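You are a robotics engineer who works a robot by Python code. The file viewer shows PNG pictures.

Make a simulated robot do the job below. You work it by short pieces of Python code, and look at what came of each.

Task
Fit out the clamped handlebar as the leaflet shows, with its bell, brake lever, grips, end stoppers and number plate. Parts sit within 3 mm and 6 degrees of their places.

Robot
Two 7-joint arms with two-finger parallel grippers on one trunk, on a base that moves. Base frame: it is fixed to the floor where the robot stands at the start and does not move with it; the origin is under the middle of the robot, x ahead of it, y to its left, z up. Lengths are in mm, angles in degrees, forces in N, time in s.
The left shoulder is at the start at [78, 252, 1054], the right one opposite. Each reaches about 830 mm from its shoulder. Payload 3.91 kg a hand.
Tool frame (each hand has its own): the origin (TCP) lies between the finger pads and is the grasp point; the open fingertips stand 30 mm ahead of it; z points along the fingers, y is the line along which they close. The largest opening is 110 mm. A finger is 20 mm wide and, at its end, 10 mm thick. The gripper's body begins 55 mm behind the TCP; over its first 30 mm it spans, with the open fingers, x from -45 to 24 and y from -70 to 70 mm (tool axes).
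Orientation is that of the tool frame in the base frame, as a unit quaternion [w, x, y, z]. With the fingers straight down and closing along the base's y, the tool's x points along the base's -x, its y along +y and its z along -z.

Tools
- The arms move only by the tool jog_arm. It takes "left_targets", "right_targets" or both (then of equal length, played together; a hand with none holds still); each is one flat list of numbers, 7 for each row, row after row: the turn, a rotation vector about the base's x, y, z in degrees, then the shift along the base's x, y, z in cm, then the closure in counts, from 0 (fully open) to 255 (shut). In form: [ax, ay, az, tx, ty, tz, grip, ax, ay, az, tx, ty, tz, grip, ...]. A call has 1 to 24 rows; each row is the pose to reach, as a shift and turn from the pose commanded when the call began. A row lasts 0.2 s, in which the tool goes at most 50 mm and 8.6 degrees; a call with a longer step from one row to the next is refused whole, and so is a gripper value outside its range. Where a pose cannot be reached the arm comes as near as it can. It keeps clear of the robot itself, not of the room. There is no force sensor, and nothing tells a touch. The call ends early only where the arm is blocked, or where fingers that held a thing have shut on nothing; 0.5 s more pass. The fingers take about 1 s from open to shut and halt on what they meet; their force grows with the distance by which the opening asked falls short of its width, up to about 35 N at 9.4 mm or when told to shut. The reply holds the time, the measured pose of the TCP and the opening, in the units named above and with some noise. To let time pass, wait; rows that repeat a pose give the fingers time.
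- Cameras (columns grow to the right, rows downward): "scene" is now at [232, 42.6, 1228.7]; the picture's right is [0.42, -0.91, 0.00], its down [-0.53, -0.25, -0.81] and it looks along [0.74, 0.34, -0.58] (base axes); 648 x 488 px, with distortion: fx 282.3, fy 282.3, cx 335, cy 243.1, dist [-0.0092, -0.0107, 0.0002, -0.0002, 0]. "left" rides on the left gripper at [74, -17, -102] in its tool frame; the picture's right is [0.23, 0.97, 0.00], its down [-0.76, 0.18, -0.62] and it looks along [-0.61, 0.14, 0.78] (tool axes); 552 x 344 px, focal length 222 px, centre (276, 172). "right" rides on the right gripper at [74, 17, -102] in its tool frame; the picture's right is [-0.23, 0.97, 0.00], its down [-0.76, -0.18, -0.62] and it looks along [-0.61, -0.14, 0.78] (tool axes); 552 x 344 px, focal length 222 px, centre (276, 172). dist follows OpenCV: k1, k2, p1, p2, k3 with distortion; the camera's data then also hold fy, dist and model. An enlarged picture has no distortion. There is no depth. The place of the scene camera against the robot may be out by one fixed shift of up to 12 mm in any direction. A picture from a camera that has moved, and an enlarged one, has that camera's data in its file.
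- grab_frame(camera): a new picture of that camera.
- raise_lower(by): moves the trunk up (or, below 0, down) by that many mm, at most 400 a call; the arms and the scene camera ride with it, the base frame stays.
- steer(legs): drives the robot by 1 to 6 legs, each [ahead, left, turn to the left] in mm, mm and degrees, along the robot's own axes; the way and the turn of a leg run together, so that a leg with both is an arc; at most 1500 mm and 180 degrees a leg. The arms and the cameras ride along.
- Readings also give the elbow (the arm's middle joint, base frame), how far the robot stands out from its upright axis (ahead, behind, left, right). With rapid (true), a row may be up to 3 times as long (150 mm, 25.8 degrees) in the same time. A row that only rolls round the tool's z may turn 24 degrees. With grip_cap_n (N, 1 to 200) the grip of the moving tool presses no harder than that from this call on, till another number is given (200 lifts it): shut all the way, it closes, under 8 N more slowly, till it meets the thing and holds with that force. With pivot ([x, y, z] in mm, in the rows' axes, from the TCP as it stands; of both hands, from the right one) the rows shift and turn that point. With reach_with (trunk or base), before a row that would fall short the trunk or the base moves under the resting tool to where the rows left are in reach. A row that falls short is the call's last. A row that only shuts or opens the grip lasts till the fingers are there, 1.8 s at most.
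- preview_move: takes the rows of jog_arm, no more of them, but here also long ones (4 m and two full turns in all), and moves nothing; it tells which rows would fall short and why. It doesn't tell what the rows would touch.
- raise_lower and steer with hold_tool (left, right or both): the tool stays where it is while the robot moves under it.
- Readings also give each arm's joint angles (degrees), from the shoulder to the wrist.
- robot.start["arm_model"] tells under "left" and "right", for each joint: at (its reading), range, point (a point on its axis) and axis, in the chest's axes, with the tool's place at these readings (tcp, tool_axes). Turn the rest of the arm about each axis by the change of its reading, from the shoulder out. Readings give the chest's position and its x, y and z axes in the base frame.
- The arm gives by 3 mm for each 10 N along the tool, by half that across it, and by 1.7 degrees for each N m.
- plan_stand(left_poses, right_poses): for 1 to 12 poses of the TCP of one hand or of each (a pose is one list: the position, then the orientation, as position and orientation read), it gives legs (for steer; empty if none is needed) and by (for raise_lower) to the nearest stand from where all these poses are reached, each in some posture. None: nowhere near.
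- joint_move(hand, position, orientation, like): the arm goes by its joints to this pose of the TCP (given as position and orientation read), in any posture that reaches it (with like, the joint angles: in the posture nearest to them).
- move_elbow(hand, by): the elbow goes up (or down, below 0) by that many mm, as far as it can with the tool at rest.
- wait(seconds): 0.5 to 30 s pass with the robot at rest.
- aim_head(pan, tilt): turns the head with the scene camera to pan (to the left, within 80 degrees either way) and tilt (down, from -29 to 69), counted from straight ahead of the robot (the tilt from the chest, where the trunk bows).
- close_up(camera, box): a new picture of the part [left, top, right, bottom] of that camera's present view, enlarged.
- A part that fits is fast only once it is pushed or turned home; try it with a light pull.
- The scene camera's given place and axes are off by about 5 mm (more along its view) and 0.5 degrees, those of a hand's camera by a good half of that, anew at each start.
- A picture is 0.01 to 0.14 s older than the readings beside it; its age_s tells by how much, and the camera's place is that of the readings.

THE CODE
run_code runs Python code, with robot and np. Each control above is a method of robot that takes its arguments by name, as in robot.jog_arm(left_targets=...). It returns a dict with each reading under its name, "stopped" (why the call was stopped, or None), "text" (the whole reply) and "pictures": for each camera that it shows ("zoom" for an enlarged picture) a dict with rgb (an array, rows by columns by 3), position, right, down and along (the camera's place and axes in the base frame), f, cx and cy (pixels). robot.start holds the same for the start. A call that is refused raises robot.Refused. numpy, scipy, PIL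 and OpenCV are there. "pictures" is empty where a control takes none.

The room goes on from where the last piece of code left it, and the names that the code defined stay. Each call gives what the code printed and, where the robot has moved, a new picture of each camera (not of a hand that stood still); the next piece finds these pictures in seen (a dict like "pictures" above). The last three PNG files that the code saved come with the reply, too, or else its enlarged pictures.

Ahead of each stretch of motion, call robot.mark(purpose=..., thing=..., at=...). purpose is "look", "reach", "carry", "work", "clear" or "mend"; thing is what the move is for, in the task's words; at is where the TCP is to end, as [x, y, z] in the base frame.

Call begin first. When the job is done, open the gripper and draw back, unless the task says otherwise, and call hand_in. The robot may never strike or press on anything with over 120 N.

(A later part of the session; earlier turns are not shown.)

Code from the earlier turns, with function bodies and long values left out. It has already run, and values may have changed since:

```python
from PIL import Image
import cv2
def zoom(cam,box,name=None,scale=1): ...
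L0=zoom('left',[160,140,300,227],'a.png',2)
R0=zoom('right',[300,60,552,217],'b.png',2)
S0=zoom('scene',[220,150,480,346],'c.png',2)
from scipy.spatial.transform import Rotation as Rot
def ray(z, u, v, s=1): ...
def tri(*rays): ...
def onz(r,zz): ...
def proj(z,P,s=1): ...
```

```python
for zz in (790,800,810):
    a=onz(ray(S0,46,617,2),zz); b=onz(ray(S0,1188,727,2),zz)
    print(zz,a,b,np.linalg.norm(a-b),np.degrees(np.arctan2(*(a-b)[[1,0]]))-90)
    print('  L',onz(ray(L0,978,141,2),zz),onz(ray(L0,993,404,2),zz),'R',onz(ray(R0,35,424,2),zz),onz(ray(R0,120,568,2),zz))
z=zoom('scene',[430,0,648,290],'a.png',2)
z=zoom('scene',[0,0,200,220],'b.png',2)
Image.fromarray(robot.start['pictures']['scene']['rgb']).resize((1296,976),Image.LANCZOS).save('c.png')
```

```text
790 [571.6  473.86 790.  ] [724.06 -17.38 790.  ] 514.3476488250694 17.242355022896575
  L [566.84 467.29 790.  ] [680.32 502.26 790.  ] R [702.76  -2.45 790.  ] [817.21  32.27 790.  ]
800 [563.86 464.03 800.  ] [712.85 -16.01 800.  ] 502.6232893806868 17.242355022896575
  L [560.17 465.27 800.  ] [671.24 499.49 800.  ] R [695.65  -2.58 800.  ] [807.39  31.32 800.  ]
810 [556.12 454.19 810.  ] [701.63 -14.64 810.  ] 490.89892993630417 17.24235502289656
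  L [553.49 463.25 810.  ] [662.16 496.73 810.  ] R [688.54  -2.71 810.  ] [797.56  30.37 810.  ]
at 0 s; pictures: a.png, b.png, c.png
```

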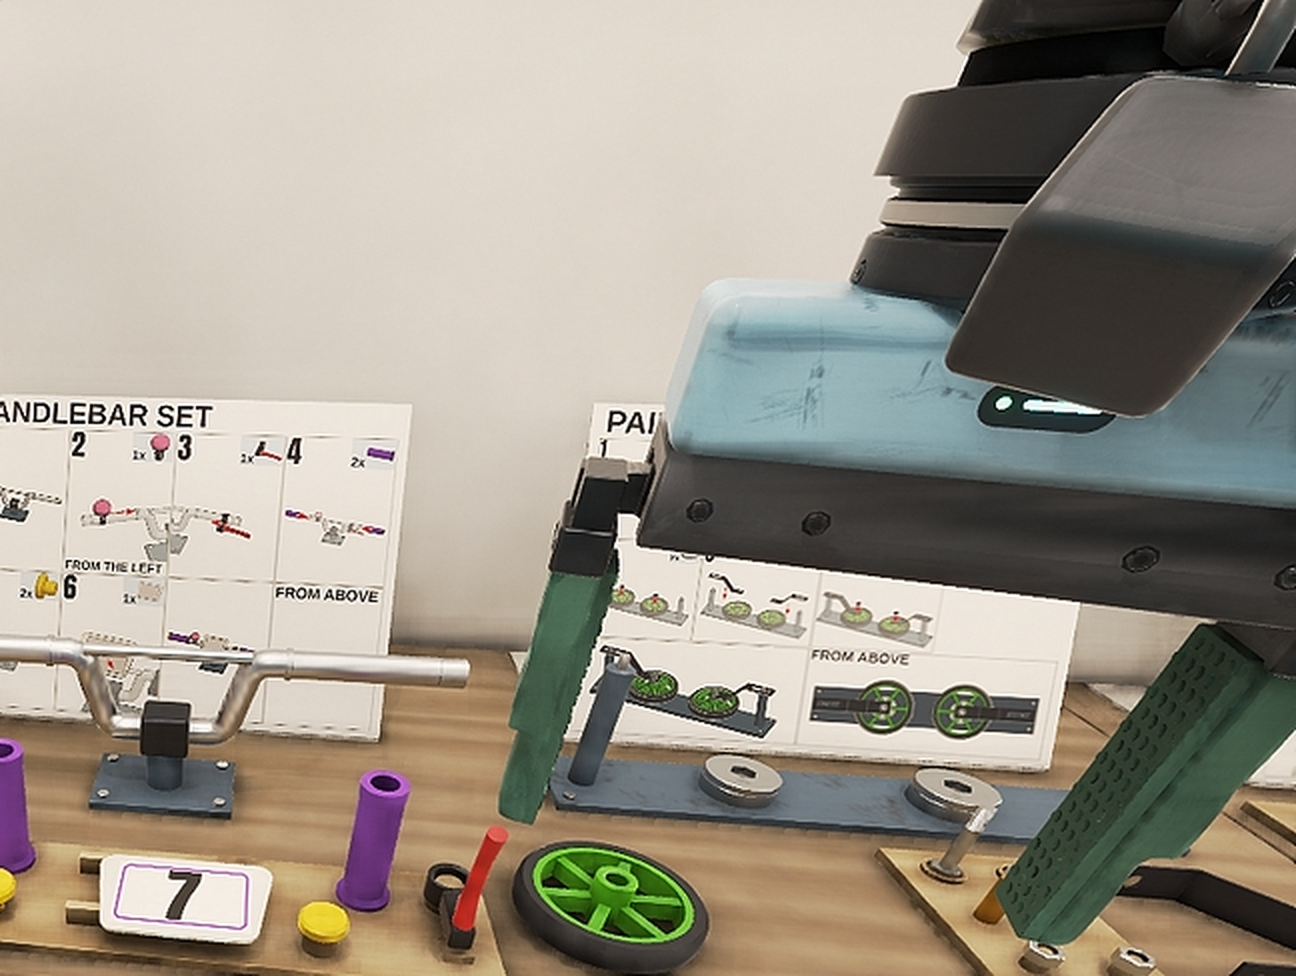

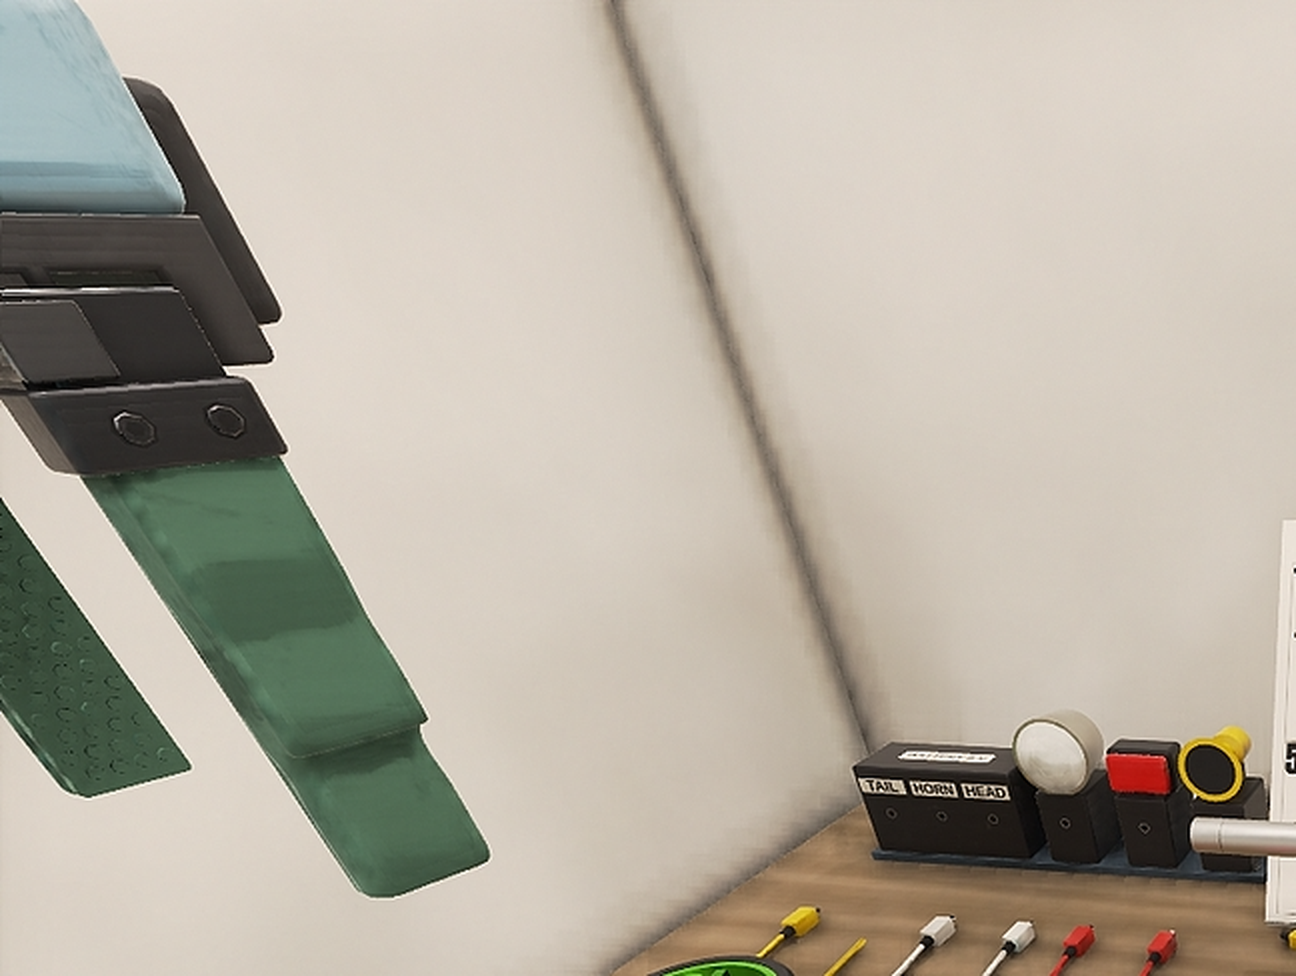

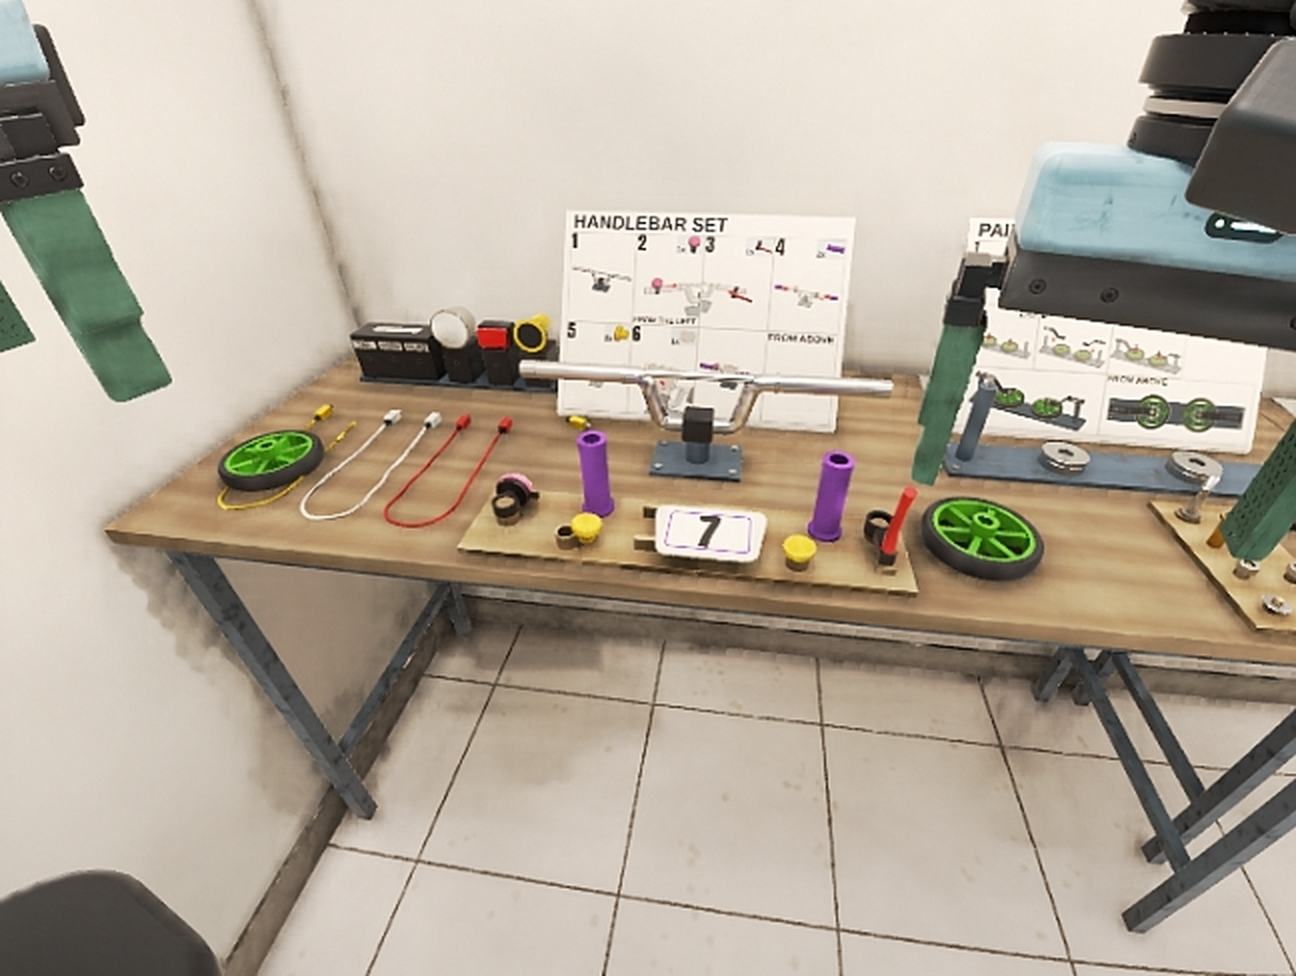

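```python
th=np.radians(17.1)
RW=Rot.from_euler('z',th).as_matrix()
sc=robot.start['pictures']['scene']
def undist_ray(z,u,v,s=1):
    u=(u+0.5)/s-0.5; v=(v+0.5)/s-0.5
    K=np.array([[z['f'],0,z['cx']],[0,z.get('fy',z['f']),z['cy']],[0,0,1]])
    p=cv2.undistortPoints(np.array([[[u,v]]],float),K,np.array(z['dist'],float))[0,0]
    d=np.array(z['along'])+np.array(z['right'])*p[0]+np.array(z['down'])*p[1]
    return np.array(z['position'],float), d/np.linalg.norm(d)
zt=796
bolts=[onz(ray(S0,u,v,2),zt+5) for u,v in [(543,412),(727,426),(732,367),(559,355)]]
O=np.mean(bolts,0);O[2]=0
print('O',O)
W=lambda p:RW.T@(np.array(p)-O)
for b in bolts: print(W(b))
print('robot',W([0,0,0]))
def onX(r,X=0):
    o,d=r;o2=W(o);d2=RW.T@d;return o2+d2*(X-o2[0])/d2[0]
for n,(u,v) in dict(Lend=(203,172),Lcol=(459,185),Rcol=(839,208),Rend=(1121,223)).items(): print(n,onX(ray(S0,u,v,2)))
for n,(u,v,h) in dict(trayFL=(46,617,0),trayFR=(1188,727,0),bell=(165,500,30),Lgrip=(396,518,3),Rgrip=(955,576,3),lever=(1092,550,20),edge1=(0,697,-6),edge2=(1295,830,-6),leafL=(295,281,-6),leafR=(982,325,-6)).items(): print(n,W(onz(ray(S0,u,v,2),zt+h)))
for n,(u,v,h) in dict(wall1=(330,850,0),wall2=(250,972,0),tabFL=(105,530,790),tabBL=(335,362,790)).items(): print(n,W(onz(undist_ray(sc,u,v,2),h)))
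```

```text
O [856.3  292.69   0.  ]
[-31.05  50.85 801.  ]
[-30.8  -51.02 801.  ]
[ 31.24 -50.84 801.  ]
[ 30.61  51.02 801.  ]
robot [-904.51  -27.96    0.  ]
Lend [ -0.   239.96 918.45]
Lcol [  0.    99.12 919.71]
Rcol [  0.   -99.08 919.45]
Rend [   0.   -238.36  920.38]
trayFL [-225.02  252.6   796.  ]
trayFR [-223.76 -254.71  796.  ]
bell [-168.91  211.8   826.  ]
Lgrip [-133.57  109.34  799.  ]
Rgrip [-140.6  -164.72  799.  ]
lever [-133.47 -225.38  816.  ]
edge1 [-271.12  253.7   790.  ]
edge2 [-269.3  -287.38  790.  ]
leafL [117.8  240.42 790.  ]
leafR [ 121.35 -203.65  790.  ]
wall1 [-288.74  679.98    0.  ]
wall2 [-493.53  701.44    0.  ]
tabFL [-249.4   706.03  790.  ]
tabBL [261.04 735.28 790.  ]
at 0 s; pictures: none, as the robot has not moved
```

```python
from scipy.optimize import least_squares
AM=robot.start['arm_model']
def rodr(a,t):
    K=np.array([[0,-a[2],a[1]],[a[2],0,-a[0]],[-a[1],a[0],0]]);return np.eye(3)+np.sin(t)*K+(1-np.cos(t))*K@K
ARM={}
for h in ('left','right'):
    m=AM[h];ax=np.array(m['axis']);ax/=np.linalg.norm(ax,axis=1)[:,None]
    ARM[h]=dict(at=np.array(m['at']),rng=np.array(m['range']),pt=np.array(m['point']),ax=ax,tcp=np.array(m['tcp']),R=Rot.from_matrix(np.array(m['tool_axes']).T).as_matrix())
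def fk(h,q,full=False):
    m=ARM[h];R=np.eye(3);t=np.zeros(3);pts=[];axs=[]
    for i in range(7):
        pts.append(R@m['pt'][i]+t);axs.append(R@m['ax'][i])
        Ri=rodr(m['ax'][i],np.radians(q[i]-m['at'][i]));t=t+R@(m['pt'][i]-Ri@m['pt'][i]);R=R@Ri
    p=R@m['tcp']+t;Rt=R@m['R']
    return (p,Rt,np.array(pts),np.array(axs)) if full else (p,Rt)
def rv(R): return cv2.Rodrigues(np.ascontiguousarray(R,dtype=float))[0].ravel()
def ik(h,p,R,q0,it=60,center=0.0):
    m=ARM[h];q=np.array(q0,float);lo,hi=m['rng'].T
    for k in range(it):
        pp,RR,pts,axs=fk(h,q,True)
        e=np.r_[(p-pp)/300,rv(R@RR.T)]
        J=np.vstack([np.cross(axs,pp-pts).T/300,axs.T])
        Ji=J.T@np.linalg.inv(J@J.T+1e-3*np.eye(6))
        dq=np.degrees(Ji@e)
        if center and k<it-8:
            g=np.exp(-(q-lo)/15)-np.exp(-(hi-q)/15)
            dq+=(np.eye(7)-Ji@J)@g*center
        elif np.linalg.norm(e)<2e-4: break
        n=np.abs(dq).max()
        if n>20:dq*=20/n
        q=np.clip(q+dq,lo,hi)
    pp,RR=fk(h,q)
    return q,np.linalg.norm(pp-p),np.degrees(np.linalg.norm(rv(R@RR.T))),np.minimum(q-lo,hi-q).min()
CH_R=np.array(robot.start['chest axes']).T; CH_p=np.array(robot.start['chest position'])
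p,R=fk('left',robot.start['left_joint angles']);print(CH_R@p+CH_p,CH_R@R)
def frame(z,x):
    z=np.array(z,float);z/=np.linalg.norm(z);x=np.array(x,float);x-=z*(x@z);x/=np.linalg.norm(x);return np.stack([x,np.cross(z,x),z],1)
s_=lambda a:np.sin(np.radians(a)); c_=lambda a:np.cos(np.radians(a))
Rx=lambda a:Rot.from_euler('x',a,degrees=True).as_matrix();Ry=lambda a:Rot.from_euler('y',a,degrees=True).as_matrix();Rz=lambda a:Rot.from_euler('z',a,degrees=True).as_matrix()
a=38
P={}
P['bell pick']=('left',[-159,212,840],frame([-s_(a),0,-c_(a)],[-1,0,0]))
P['bell start']=('left',[0,290,930],frame([0,-c_(a),-s_(a)],[0,0,-1]))
P['bell home']=('left',[0,130,930],frame([0,-c_(a),-s_(a)],[0,0,-1]))
a=50
P['lev pick']=('right',[-180,-225,830],frame([s_(a),0,-c_(a)],[0,0,1]))
P['lev start']=('right',[-45,-290,920],frame([s_(a),c_(a),0],[0,-1,0]))
P['lev home']=('right',[-45,-125,920],frame([s_(a),c_(a),0],[0,-1,0]))
P['lev pick2']=('right',[-180,-225,830],frame([s_(a),0,-c_(a)],[0,0,-1]))
P['lev home2']=('right',[-45,-125,920],frame([s_(a),c_(a),0],[0,1,0]))
for nm,x in dict(front=[-1,0,0],up=[0,0,1],back=[1,0,0],down=[0,0,-1]).items():
    P['grip start '+nm]=('left',[0,350,920],frame([0,-1,0],x))
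    P['grip home '+nm]=('left',[0,230,920],frame([0,-1,0],x))
    P['grip pick '+nm]=('left',[-134,109,890],Rx(90)@frame([0,-1,0],x))
rng=np.random.default_rng(0)
def best(h,p,R,D,dz=0,Y=0,n=5):
    pc=CH_R.T@(np.array(p,float)-np.array([-D,Y,dz])-CH_p);Rc=CH_R.T@R
    out=[]
    for k in range(n):
        q0=ARM[h]['at'] if k==0 else rng.uniform(*ARM[h]['rng'].T)*0.7
        q,ep,er,mg=ik(h,pc,Rc,q0,50,20)
        if ep<2 and er<1: out.append((mg,q))
    return max(out,key=lambda t:t[0]) if out else (-1,None)
import time;t0=time.time()
for nm,(h,p,R) in P.items():
    rs=[best(h,p,R,D) for D in (500,560,620)]
    print(nm,[round(r[0]) for r in rs],None if rs[1][1] is None else rs[1][1].round())
print(time.time()-t0)
```

```text
[ 324.47  388.07 1159.71] [[-1. -0. -0.]
 [-0.  1.  0.]
 [ 0.  0. -1.]]
bell pick [11, 20, 16] [ 128.   42. -108.  103.  -57.   95. -123.]
bell start [31, 43, 26] [122.  61. -89.  84. -41.  72. 104.]
bell home [35, 47, 38] [103.  44. -62.  93. 114. -68. -49.]
lev pick [-1, -1, -1] None
lev start [11, 21, 32] [  30.   37.   11.  123.   89.  -39. -129.]
lev home [2, 13, 25] [ 96.  61. -87. 131. -35. -32.  13.]
lev pick2 [-1, -1, -1] None
lev home2 [2, 13, 25] [ 46.  37. -26. 131.  28. -29. 105.]
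grip start front [12, 18, 10] [-44. 129.  34.  63.  31.  92. 146.]
grip home front [35, 30, 8] [ 67.  33. -13.  81. 125. -85.  20.]
grip pick front [13, 25, -1] [132.  34. -96. 119. -83.  86. -95.]
grip start up [30, 27, 14] [ 93.  58. -65.  63. -13.  88. -97.]
grip home up [48, 43, 39] [ 78.  49. -43.  80. -30.  72. -85.]
grip pick up [13, -1, -1] None
grip start back [34, 25, 12] [ 85.  56. -49.  63. -22.  90.  -2.]
grip home back [48, 48, 35] [101.  57. -81.  80.  -6.  67. -12.]
grip pick back [0, -1, -1] None
grip start down [33, 26, 15] [ 87.  56. -53.  63. -19.  89.  86.]
grip home down [44, 48, 26] [ 99.  56. -77.  80.  -8.  67.  80.]
grip pick down [13, 25, 8] [132.  34. -95. 119.  96. -86.  -5.]
2.447887897491455
at 0 s; pictures: none, as the robot has not moved
```

```python
Q={k:P[k] for k in ['bell pick','bell start','bell home','lev pick','lev pick2','lev start','lev home','grip pick front','grip start front','grip home front']}
Q['Rgrip pick']=('right',[-140,-165,890],frame([0,0,-1],[-1,0,0]))
Q['Rgrip start']=('right',[0,-350,920],frame([0,1,0],[-1,0,0]))
Q['Rgrip home']=('right',[0,-230,920],frame([0,1,0],[-1,0,0]))
Q['Lstop pick']=('left',[-185,110,845],frame([0,0,-1],[-1,0,0]))
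Q['Rstop pick']=('right',[-190,-130,845],frame([0,0,-1],[-1,0,0]))
Q['plate pick']=('right',[-170,-35,838],frame([0,0,-1],[0,-1,0]))
Q['plate home']=('right',[-30,0,950],frame([1,0,-1],[0,-1,0]))
print(list(Q))
for dz in (0,100,180):
  for D in (480,540,600):
    for Y in (0,60):
        print(dz,D,Y,[round(best(h,p,R,D,dz,Y,n=6)[0]) for h,p,R in Q.values()])
```

```text
['bell pick', 'bell start', 'bell home', 'lev pick', 'lev pick2', 'lev start', 'lev home', 'grip pick front', 'grip start front', 'grip home front', 'Rgrip pick', 'Rgrip start', 'Rgrip home', 'Lstop pick', 'Rstop pick', 'plate pick', 'plate home']
0 480 0 [22, 40, 31, -1, -1, 8, -1, 10, 22, 35, 4, 21, 31, 1, -1, 12, 19]
0 480 60 [4, 35, 31, -1, -1, 16, 0, 17, 30, 23, 2, 16, 29, 8, -1, 5, 10]
0 540 0 [21, 38, 45, -1, -1, 18, 9, 21, 21, 34, 16, 21, 33, 11, 8, 21, 12]
0 540 60 [0, 47, 37, -1, -1, 25, 10, 27, 16, 39, 14, 14, 27, 18, 5, -1, 20]
0 600 0 [17, 36, 47, -1, -1, 28, 21, 28, 13, 30, 28, 13, 28, 23, 20, 16, 19]
0 600 60 [20, 36, 39, -1, -1, 35, 22, -1, 22, 36, 26, 1, 22, 29, 17, 27, 30]
100 480 0 [7, 44, 34, -1, -1, 20, 12, 11, 20, 34, 6, 20, 27, 6, 3, 17, 20]
100 480 60 [28, 38, 34, -1, -1, 27, 13, 18, 27, 38, 3, 20, 28, 13, -1, 10, 11]
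100 540 0 [25, 22, 48, -1, -1, 29, 21, 22, 16, 32, 17, 8, 32, 16, 13, 5, 21]
100 540 60 [27, 44, 49, -1, -1, 35, 22, -1, 24, 37, 15, 11, 24, 22, 9, 20, 20]
100 600 0 [16, 35, 45, 5, 5, 39, 31, 32, 5, 24, 30, 7, 23, 27, 24, 33, 25]
100 600 60 [23, 33, 48, 5, 5, 45, 32, 30, 18, 34, 28, -1, 21, 33, 21, 31, 28]
180 480 0 [29, 45, 41, 7, 7, 33, 25, -1, 17, 28, 12, 1, 25, 14, 12, 25, 23]
180 480 60 [30, 41, 41, 8, 8, 39, 26, 23, 25, 38, 10, 8, 34, -1, 8, 14, 17]
180 540 0 [-1, 39, 50, 12, 12, 41, 34, 28, 16, 28, 23, 9, 32, 23, 21, 30, 24]
180 540 60 [32, 54, 55, 12, 12, 47, 34, 28, -1, 35, 21, -1, 25, 11, 18, 9, 19]
180 600 0 [24, 48, 52, 18, 18, 51, 44, 32, -1, 16, 35, -1, 19, 34, 31, 30, 25]
180 600 60 [25, 5, 45, 18, 18, 57, 45, 34, -1, 27, 33, -1, -1, 36, 28, 31, 26]
at 0 s; pictures: none, as the robot has not moved
```

```python
def mosaic(cam,box,k=6):
    Wd,Hd=(648,488) if cam=='scene' else (552,344)
    tw,thh=Wd/k,Hd/k
    nx=max(1,int(np.ceil((box[2]-box[0]-tw)/(tw*0.9)))+1);ny=max(1,int(np.ceil((box[3]-box[1]-thh)/(thh*0.9)))+1)
    xs=np.linspace(box[0],max(box[0],box[2]-tw),nx);ys=np.linspace(box[1],max(box[1],box[3]-thh),ny)
    T=[robot.close_up(camera=cam,box=[float(x),float(y),float(x+tw),float(y+thh)])['pictures']['zoom'] for y in ys for x in xs]
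    f=np.mean([t['f'] for t in T])
    ex=np.array([[(-t['cx'])/t['f'],(-t['cy'])/t['f'],(Wd-1-t['cx'])/t['f'],(Hd-1-t['cy'])/t['f']] for t in T])
    x0,y0=ex[:,:2].min(0);x1,y1=ex[:,2:].max(0)
    w,h=int((x1-x0)*f)+1,int((y1-y0)*f)+1;cx,cy=-x0*f,-y0*f
    acc=np.zeros((h,w,3),np.float32);ws=np.zeros((h,w),np.float32)
    wx=np.minimum(np.arange(Wd),Wd-1-np.arange(Wd));wy=np.minimum(np.arange(Hd),Hd-1-np.arange(Hd))
    wt=(np.minimum(np.minimum.outer(wy,wx),30)+0.01).astype(np.float32)
    for t in T:
        s=f/t['f'];M=np.array([[s,0,cx-s*t['cx']],[0,s,cy-s*t['cy']]])
        w_=cv2.warpAffine(wt,M,(w,h));acc+=cv2.warpAffine(t['rgb'].astype(np.float32),M,(w,h),flags=cv2.INTER_CUBIC,borderMode=cv2.BORDER_REPLICATE)*w_[...,None];ws+=w_
    out={k_:np.mean([t[k_] for t in T],0) for k_ in ('position','right','down','along')}
    out.update(rgb=np.clip(acc/np.maximum(ws,1e-6)[...,None],0,255).astype(np.uint8),f=f,cx=cx,cy=cy,cam=cam)
    return out
V={}
t0=time.time()
V['s0']=mosaic('scene',[222,100,475,305])
V['l0']=mosaic('left',[160,148,295,212])
V['r0']=mosaic('right',[300,60,552,210])
print(time.time()-t0,[v['rgb'].shape for v in V.values()])
B=lambda w:RW@np.array(w,float)+O
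robot.mark(purpose='reach',thing='bell',at=B([-236,387,1159]).tolist())
r=robot.steer(legs=[[341.6,81.4,16.8]])
print(r['text'])
r=robot.aim_head(pan=0,tilt=52)
print(r['text'])
```

```text
17.256900787353516 [(1231, 1522, 3), (384, 810, 3), (899, 1511, 3)]
t: 2.7
left_position: [531.9, 598.5, 1159.1]
left_orientation: [0.0, -0.146, 0.989, 0.0]
left_opening: 109.9
left_joint angles: [44.7, 124.1, 21.9, 112.0, 135.8, -104.7, 31.4]
left_elbow: [243.9, 651.3, 1249.6]
right_position: [794.3, 246.0, 1109.3]
right_orientation: [0.0, -0.147, 0.989, 0.0]
right_opening: 109.8
right_joint angles: [139.7, 11.1, -69.1, 83.0, -74.9, 115.2, -101.6]
right_elbow: [791.3, -29.5, 1161.7]
trunk travel left (down, up): [-316.0, 198.0]
robot x, y, heading: [330.6, 131.7, 16.9]
stands out: [522.0, 313.0, 602.0, 362.0]
chest position: [390.8, 151.2, 1064.1]
chest axes: [[0.8048, 0.2432, -0.5415], [-0.2893, 0.9572, -0.0001], [0.5183, 0.1567, 0.8407]]
head pan, tilt: [25.1, 35.6]
t: 4.0
left_position: [531.7, 598.5, 1159.3]
left_orientation: [0.0, -0.146, 0.989, 0.0]
left_opening: 109.9
left_joint angles: [44.7, 124.1, 21.9, 112.0, 135.8, -104.7, 31.4]
left_elbow: [243.9, 651.3, 1249.6]
right_position: [794.1, 246.0, 1109.5]
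right_orientation: [0.0, -0.147, 0.989, 0.0]
right_opening: 109.8
right_joint angles: [139.7, 11.1, -69.1, 83.0, -74.9, 115.2, -101.6]
right_elbow: [791.3, -29.5, 1161.7]
trunk travel left (down, up): [-316.0, 198.0]
robot x, y, heading: [330.9, 131.9, 16.9]
stands out: [521.0, 313.0, 602.0, 362.0]
chest position: [390.6, 151.2, 1064.2]
chest axes: [[0.8049, 0.2435, -0.5411], [-0.2895, 0.9572, 0.0], [0.5179, 0.1566, 0.841]]
head pan, tilt: [0.0, 52.0]
at 4 s; pictures: scene, right, left, 038_zoom.png, 039_zoom.png, 040_zoom.png
```

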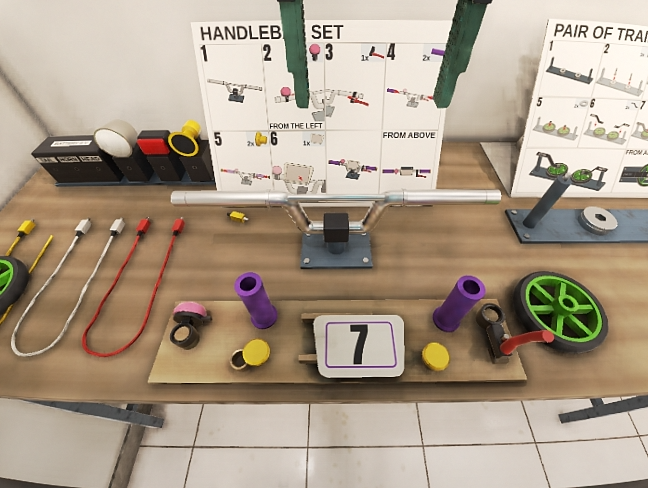

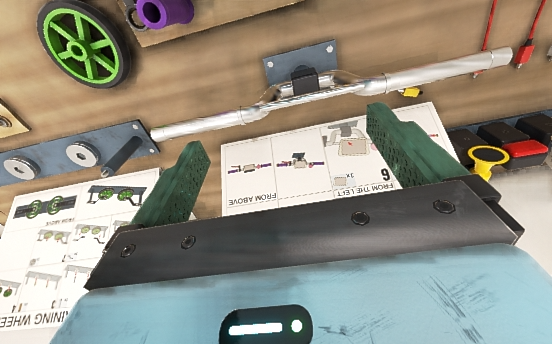

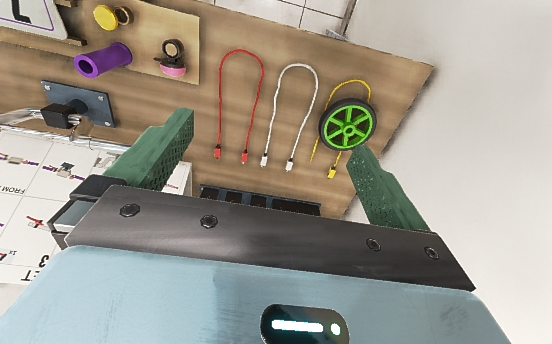

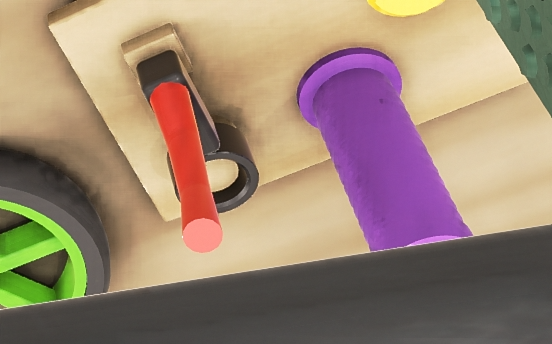

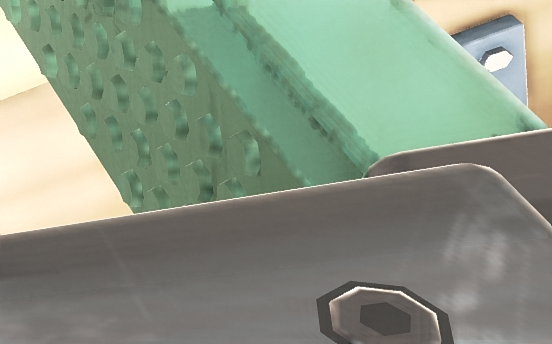

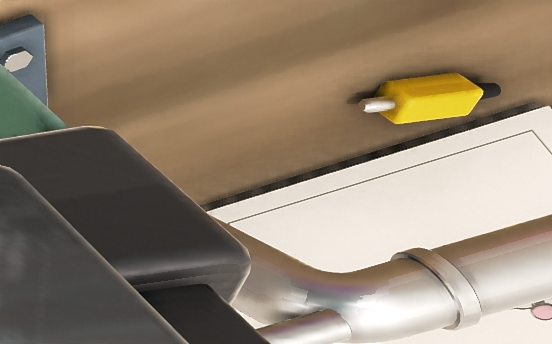

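```python
st1=r
V['s1']=mosaic('scene',[140,15,565,392])
V['l1']=mosaic('left',[0,0,205,150])
V['r1']=mosaic('right',[115,0,520,205])
def crop(z,box,name=None,s=1):
    x0,y0,x1,y1=[int(round(b)) for b in box]
    im=Image.fromarray(z['rgb']).crop((x0,y0,x1,y1))
    if s!=1: im=im.resize((int((x1-x0)*s),int((y1-y0)*s)),Image.LANCZOS)
    if name: im.save(name)
    o=dict(z);o.update(rgb=np.array(im),f=z['f']*s,cx=(z['cx']-x0+0.5)*s-0.5,cy=(z['cy']-y0+0.5)*s-0.5);return o
print([ (k,v['rgb'].shape,v['cx'],v['cy']) for k,v in V.items()])
crop(V['s1'],[400,650,1160,1100],'a.png',2);crop(V['s1'],[1100,650,1860,1100],'b.png',2);crop(V['s1'],[0,950,2550,2262],'c.png',0.6);
```

```text
[('s0', (1231, 1522, 3), np.float64(679.5499224065895), np.float64(860.3538599748458)), ('l0', (384, 810, 3), np.float64(695.9999999999999), np.float64(144.1)), ('r0', (899, 1511, 3), np.float64(-143.61529577181886), np.float64(671.8303240044139)), ('s1', (2280, 2587, 3), np.float64(1181.6182294751432), np.float64(1387.6730262225374)), ('l1', (899, 1229, 3), np.float64(1655.428994677112), np.float64(1031.5859163406562)), ('r1', (1229, 2429, 3), np.float64(965.7816209701718), np.float64(1031.3788745109841))]
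at 4 s; pictures: a.png, b.png, c.png
```

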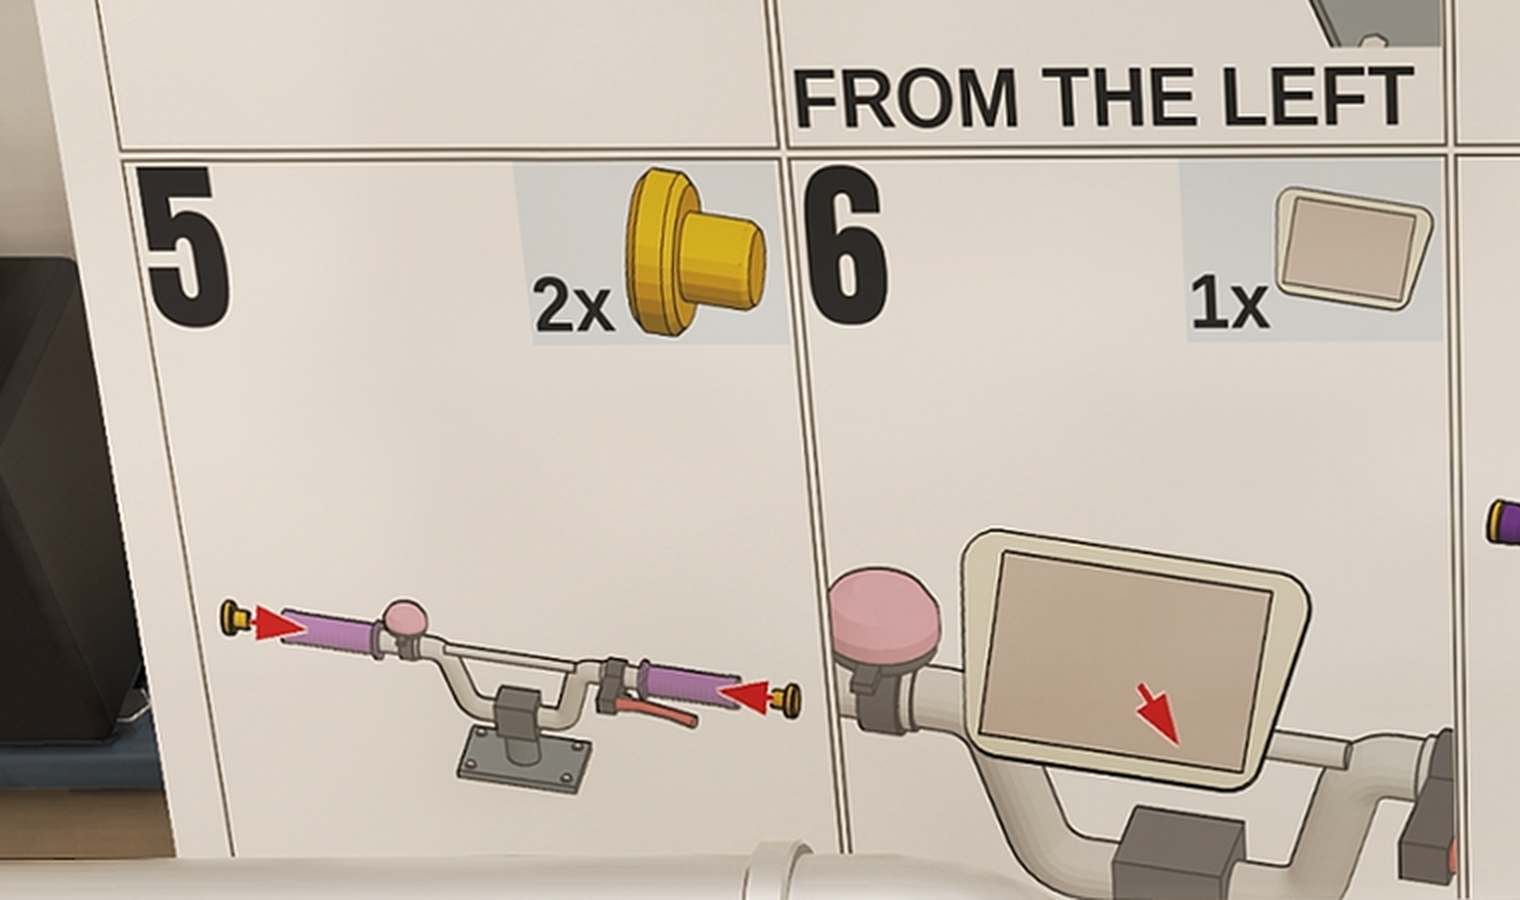

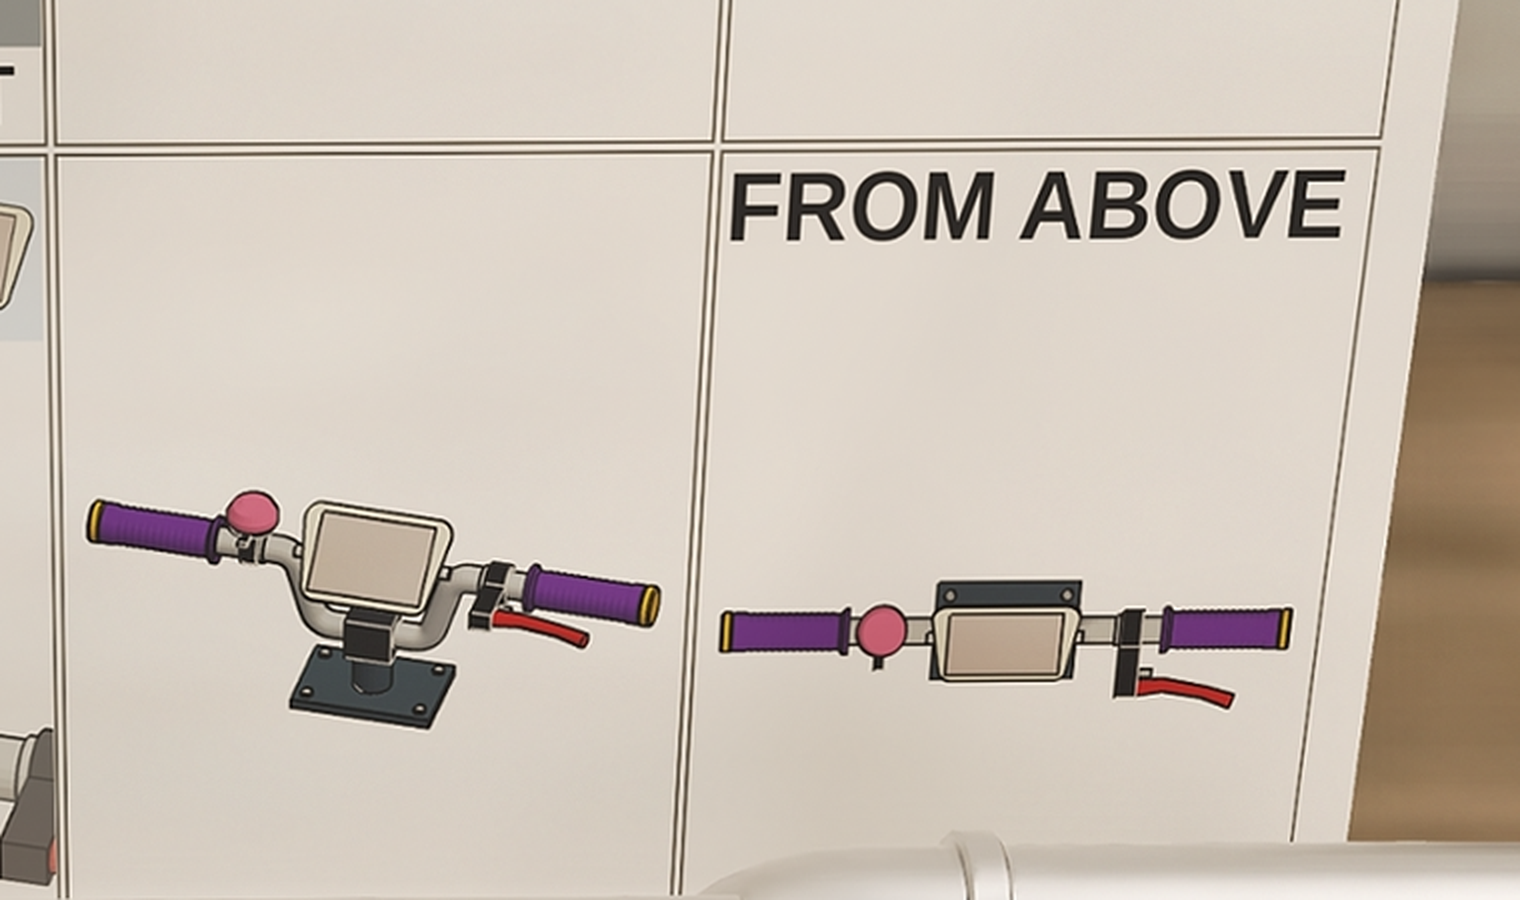

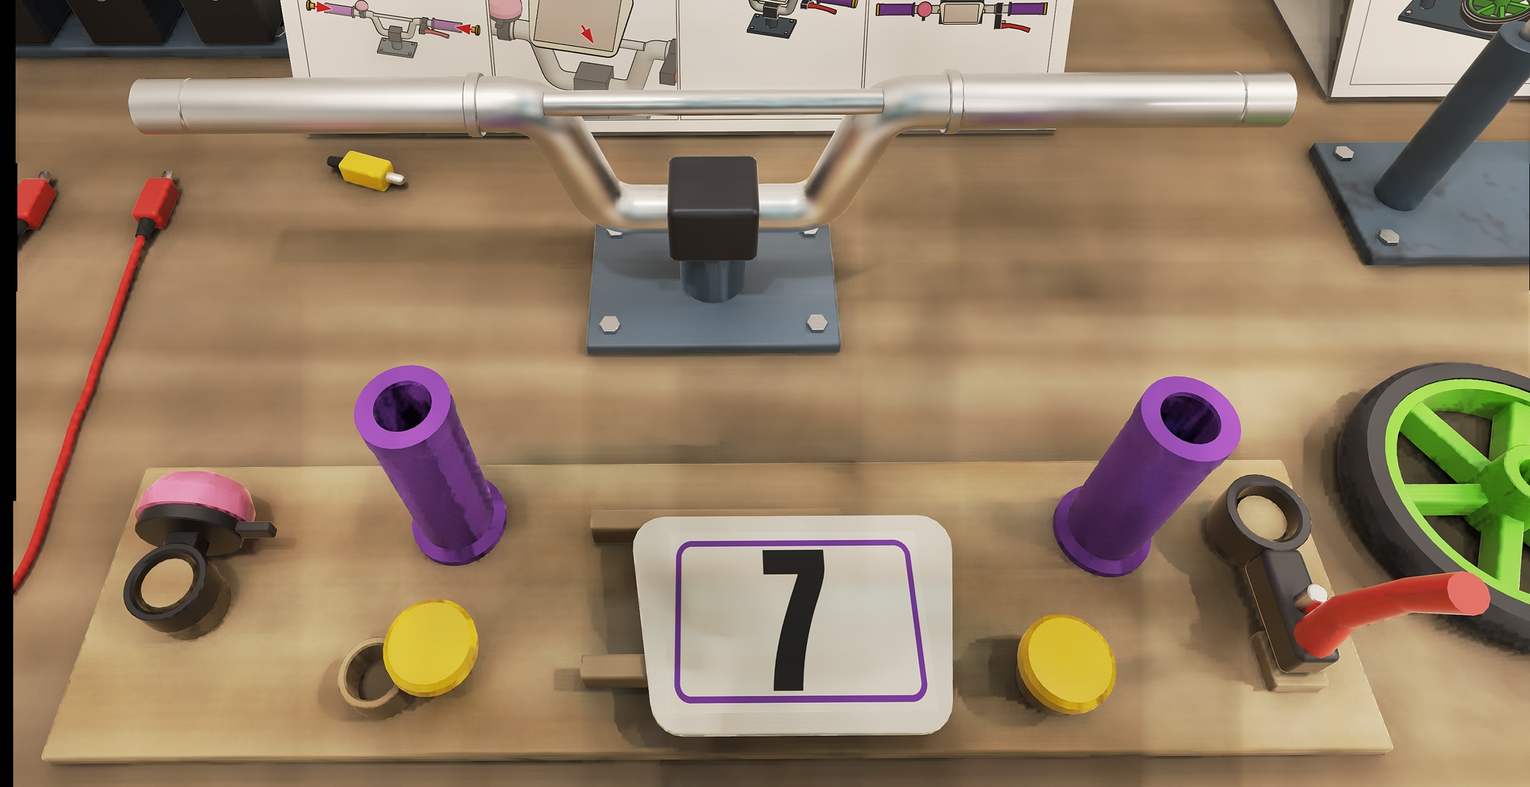

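```python
robot.mark(purpose='reach',thing='bell',at=[532,598,1319])
r=robot.raise_lower(by=160)
print(r['text'])
```

```text
t: 6.5
left_position: [530.9, 598.4, 1317.6]
left_orientation: [0.0, -0.147, 0.989, 0.0]
left_opening: 109.9
left_joint angles: [19.4, 128.4, 22.5, 106.7, 134.8, -99.2, 27.3]
left_elbow: [232.0, 631.3, 1437.5]
right_position: [796.9, 246.7, 1266.6]
right_orientation: [0.0, -0.147, 0.989, 0.001]
right_opening: 109.8
right_joint angles: [122.4, 8.7, -71.1, 72.9, -79.7, 114.6, -110.8]
right_elbow: [745.2, -27.8, 1322.0]
trunk travel left (down, up): [-476.0, 38.0]
robot x, y, heading: [331.0, 131.9, 16.9]
stands out: [526.0, 280.0, 586.0, 349.0]
chest position: [346.4, 137.6, 1227.2]
chest axes: [[0.9195, 0.278, -0.2778], [-0.2894, 0.9572, -0.0001], [0.2659, 0.0805, 0.9606]]
head pan, tilt: [0.0, 52.0]
at 6 s; pictures: scene, right, left
```

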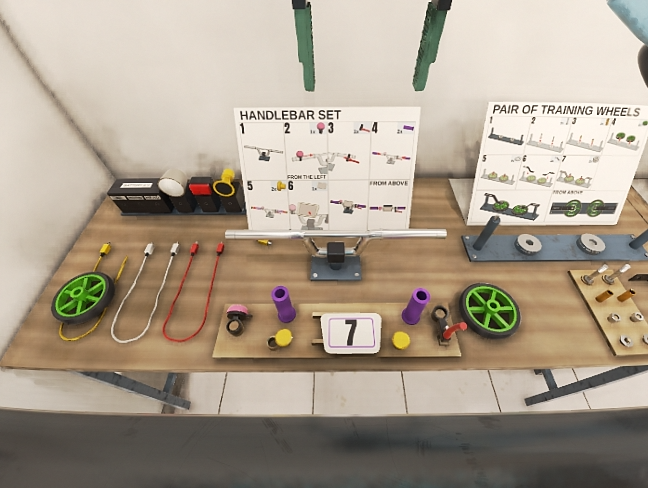

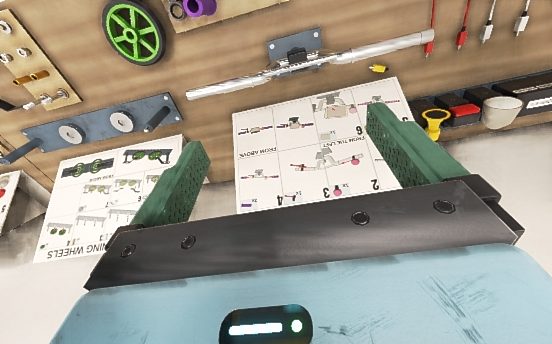

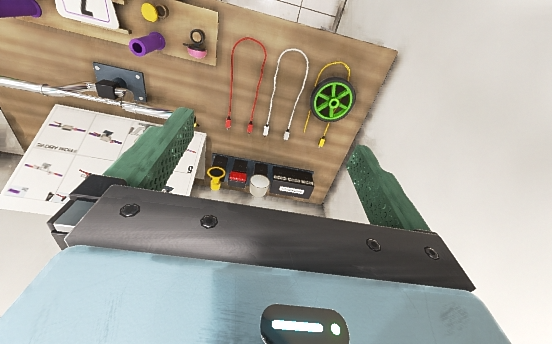

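```python
st2=r
V['s2']=mosaic('scene',[205,102,475,365])
V['l2']=mosaic('left',[0,0,225,130])
V['r2']=mosaic('right',[165,0,445,110])
def setchest(r):
    global CH_R,CH_p
    CH_R=Rot.from_matrix(np.array(r['chest axes']).T).as_matrix();CH_p=np.array(r['chest position'])
setchest(r)
def bestW(h,p,R,dx=0,n=8,all_=False):
    pc=CH_R.T@(B(np.array(p,float)-[dx,0,0])-CH_p);Rc=CH_R.T@RW@R
    out=[]
    for k in range(n):
        q0=ARM[h]['at'] if k==0 else ([100,40,-80,80,-40,80,-90] if k==1 else rng.uniform(*ARM[h]['rng'].T)*0.7)
        q,ep,er,mg=ik(h,pc,Rc,q0,50,20)
        if ep<2 and er<1: out.append((mg,q))
    if all_: return sorted(out,key=lambda t:-t[0])
    return max(out,key=lambda t:t[0]) if out else (-1,None)
for nm,(h,p,R) in Q.items():
    rs=[bestW(h,p,R,dx) for dx in (0,40,80)]
    print(nm,[round(x[0]) for x in rs],None if rs[1][1] is None else rs[1][1].round())
print(W(V['s2']['position']),W(CH_p))
print([ (k,v['rgb'].shape) for k,v in V.items()])
crop(V['s2'],[0,600,1620,1580],'a.png');crop(V['l1'],[0,0,1229,899],'b.png');crop(V['r1'],[0,0,2429,1229],'c.png',0.66);
```

```text
bell pick [26, 29, 31] [  89.   38. -107.   91.  -73.   86. -129.]
bell start [48, 53, 53] [ 88.  58. -94.  77. -38.  61.  86.]
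bell home [48, 57, 46] [ 76.  44. -74.  87. -64.  53. 113.]
lev pick [15, 6, 7] [-17. -17.   4. 133.   2. -50. 161.]
lev pick2 [15, 11, 7] [-14.  18. -16. 133. -15. -54.  29.]
lev start [48, 41, 35] [ 35.  68. -59. 103.  50.  29. -85.]
lev home [40, 34, 27] [ 19.  36. -36. 110.  27.  -0. -86.]
grip pick front [37, 29, 21] [  91.   33.  -98.  115. -109.   81.  -95.]
grip start front [-1, 15, 15] [  77.   43. -100.   34.    7.  100.  145.]
grip home front [27, 30, 31] [  80.   45. -104.   60.   10.   76.  142.]
Rgrip pick [32, 24, 17] [  96.   42. -105.  120.   72.  -75.   81.]
Rgrip start [-1, 14, 14] [ 74.  42. -91.  31.   0. 101. 147.]
Rgrip home [26, 25, 32] [ 46.  29. -20.  59. 125. -90.  -7.]
Lstop pick [31, 24, 17] [  85.   33. -103.  120. -118.   78.  -87.]
Rstop pick [29, 22, 15] [  83.   37. -101.  122.   60.  -80.   90.]
plate pick [21, 30, 12] [ 79.  20. -96. 109.  61. -85.   1.]
plate home [28, 24, 24] [ 87.  15. -95. 109.  25. -91.   6.]
[-402.41    0.98 1382.9 ] [-532.97    1.7  1227.2 ]
[('s0', (1231, 1522, 3)), ('l0', (384, 810, 3)), ('r0', (899, 1511, 3)), ('s1', (2280, 2587, 3)), ('l1', (899, 1229, 3)), ('r1', (1229, 2429, 3)), ('s2', (1579, 1623, 3)), ('l2', (779, 1349, 3)), ('r2', (659, 1679, 3))]
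at 6 s; pictures: a.png, b.png, c.png
```

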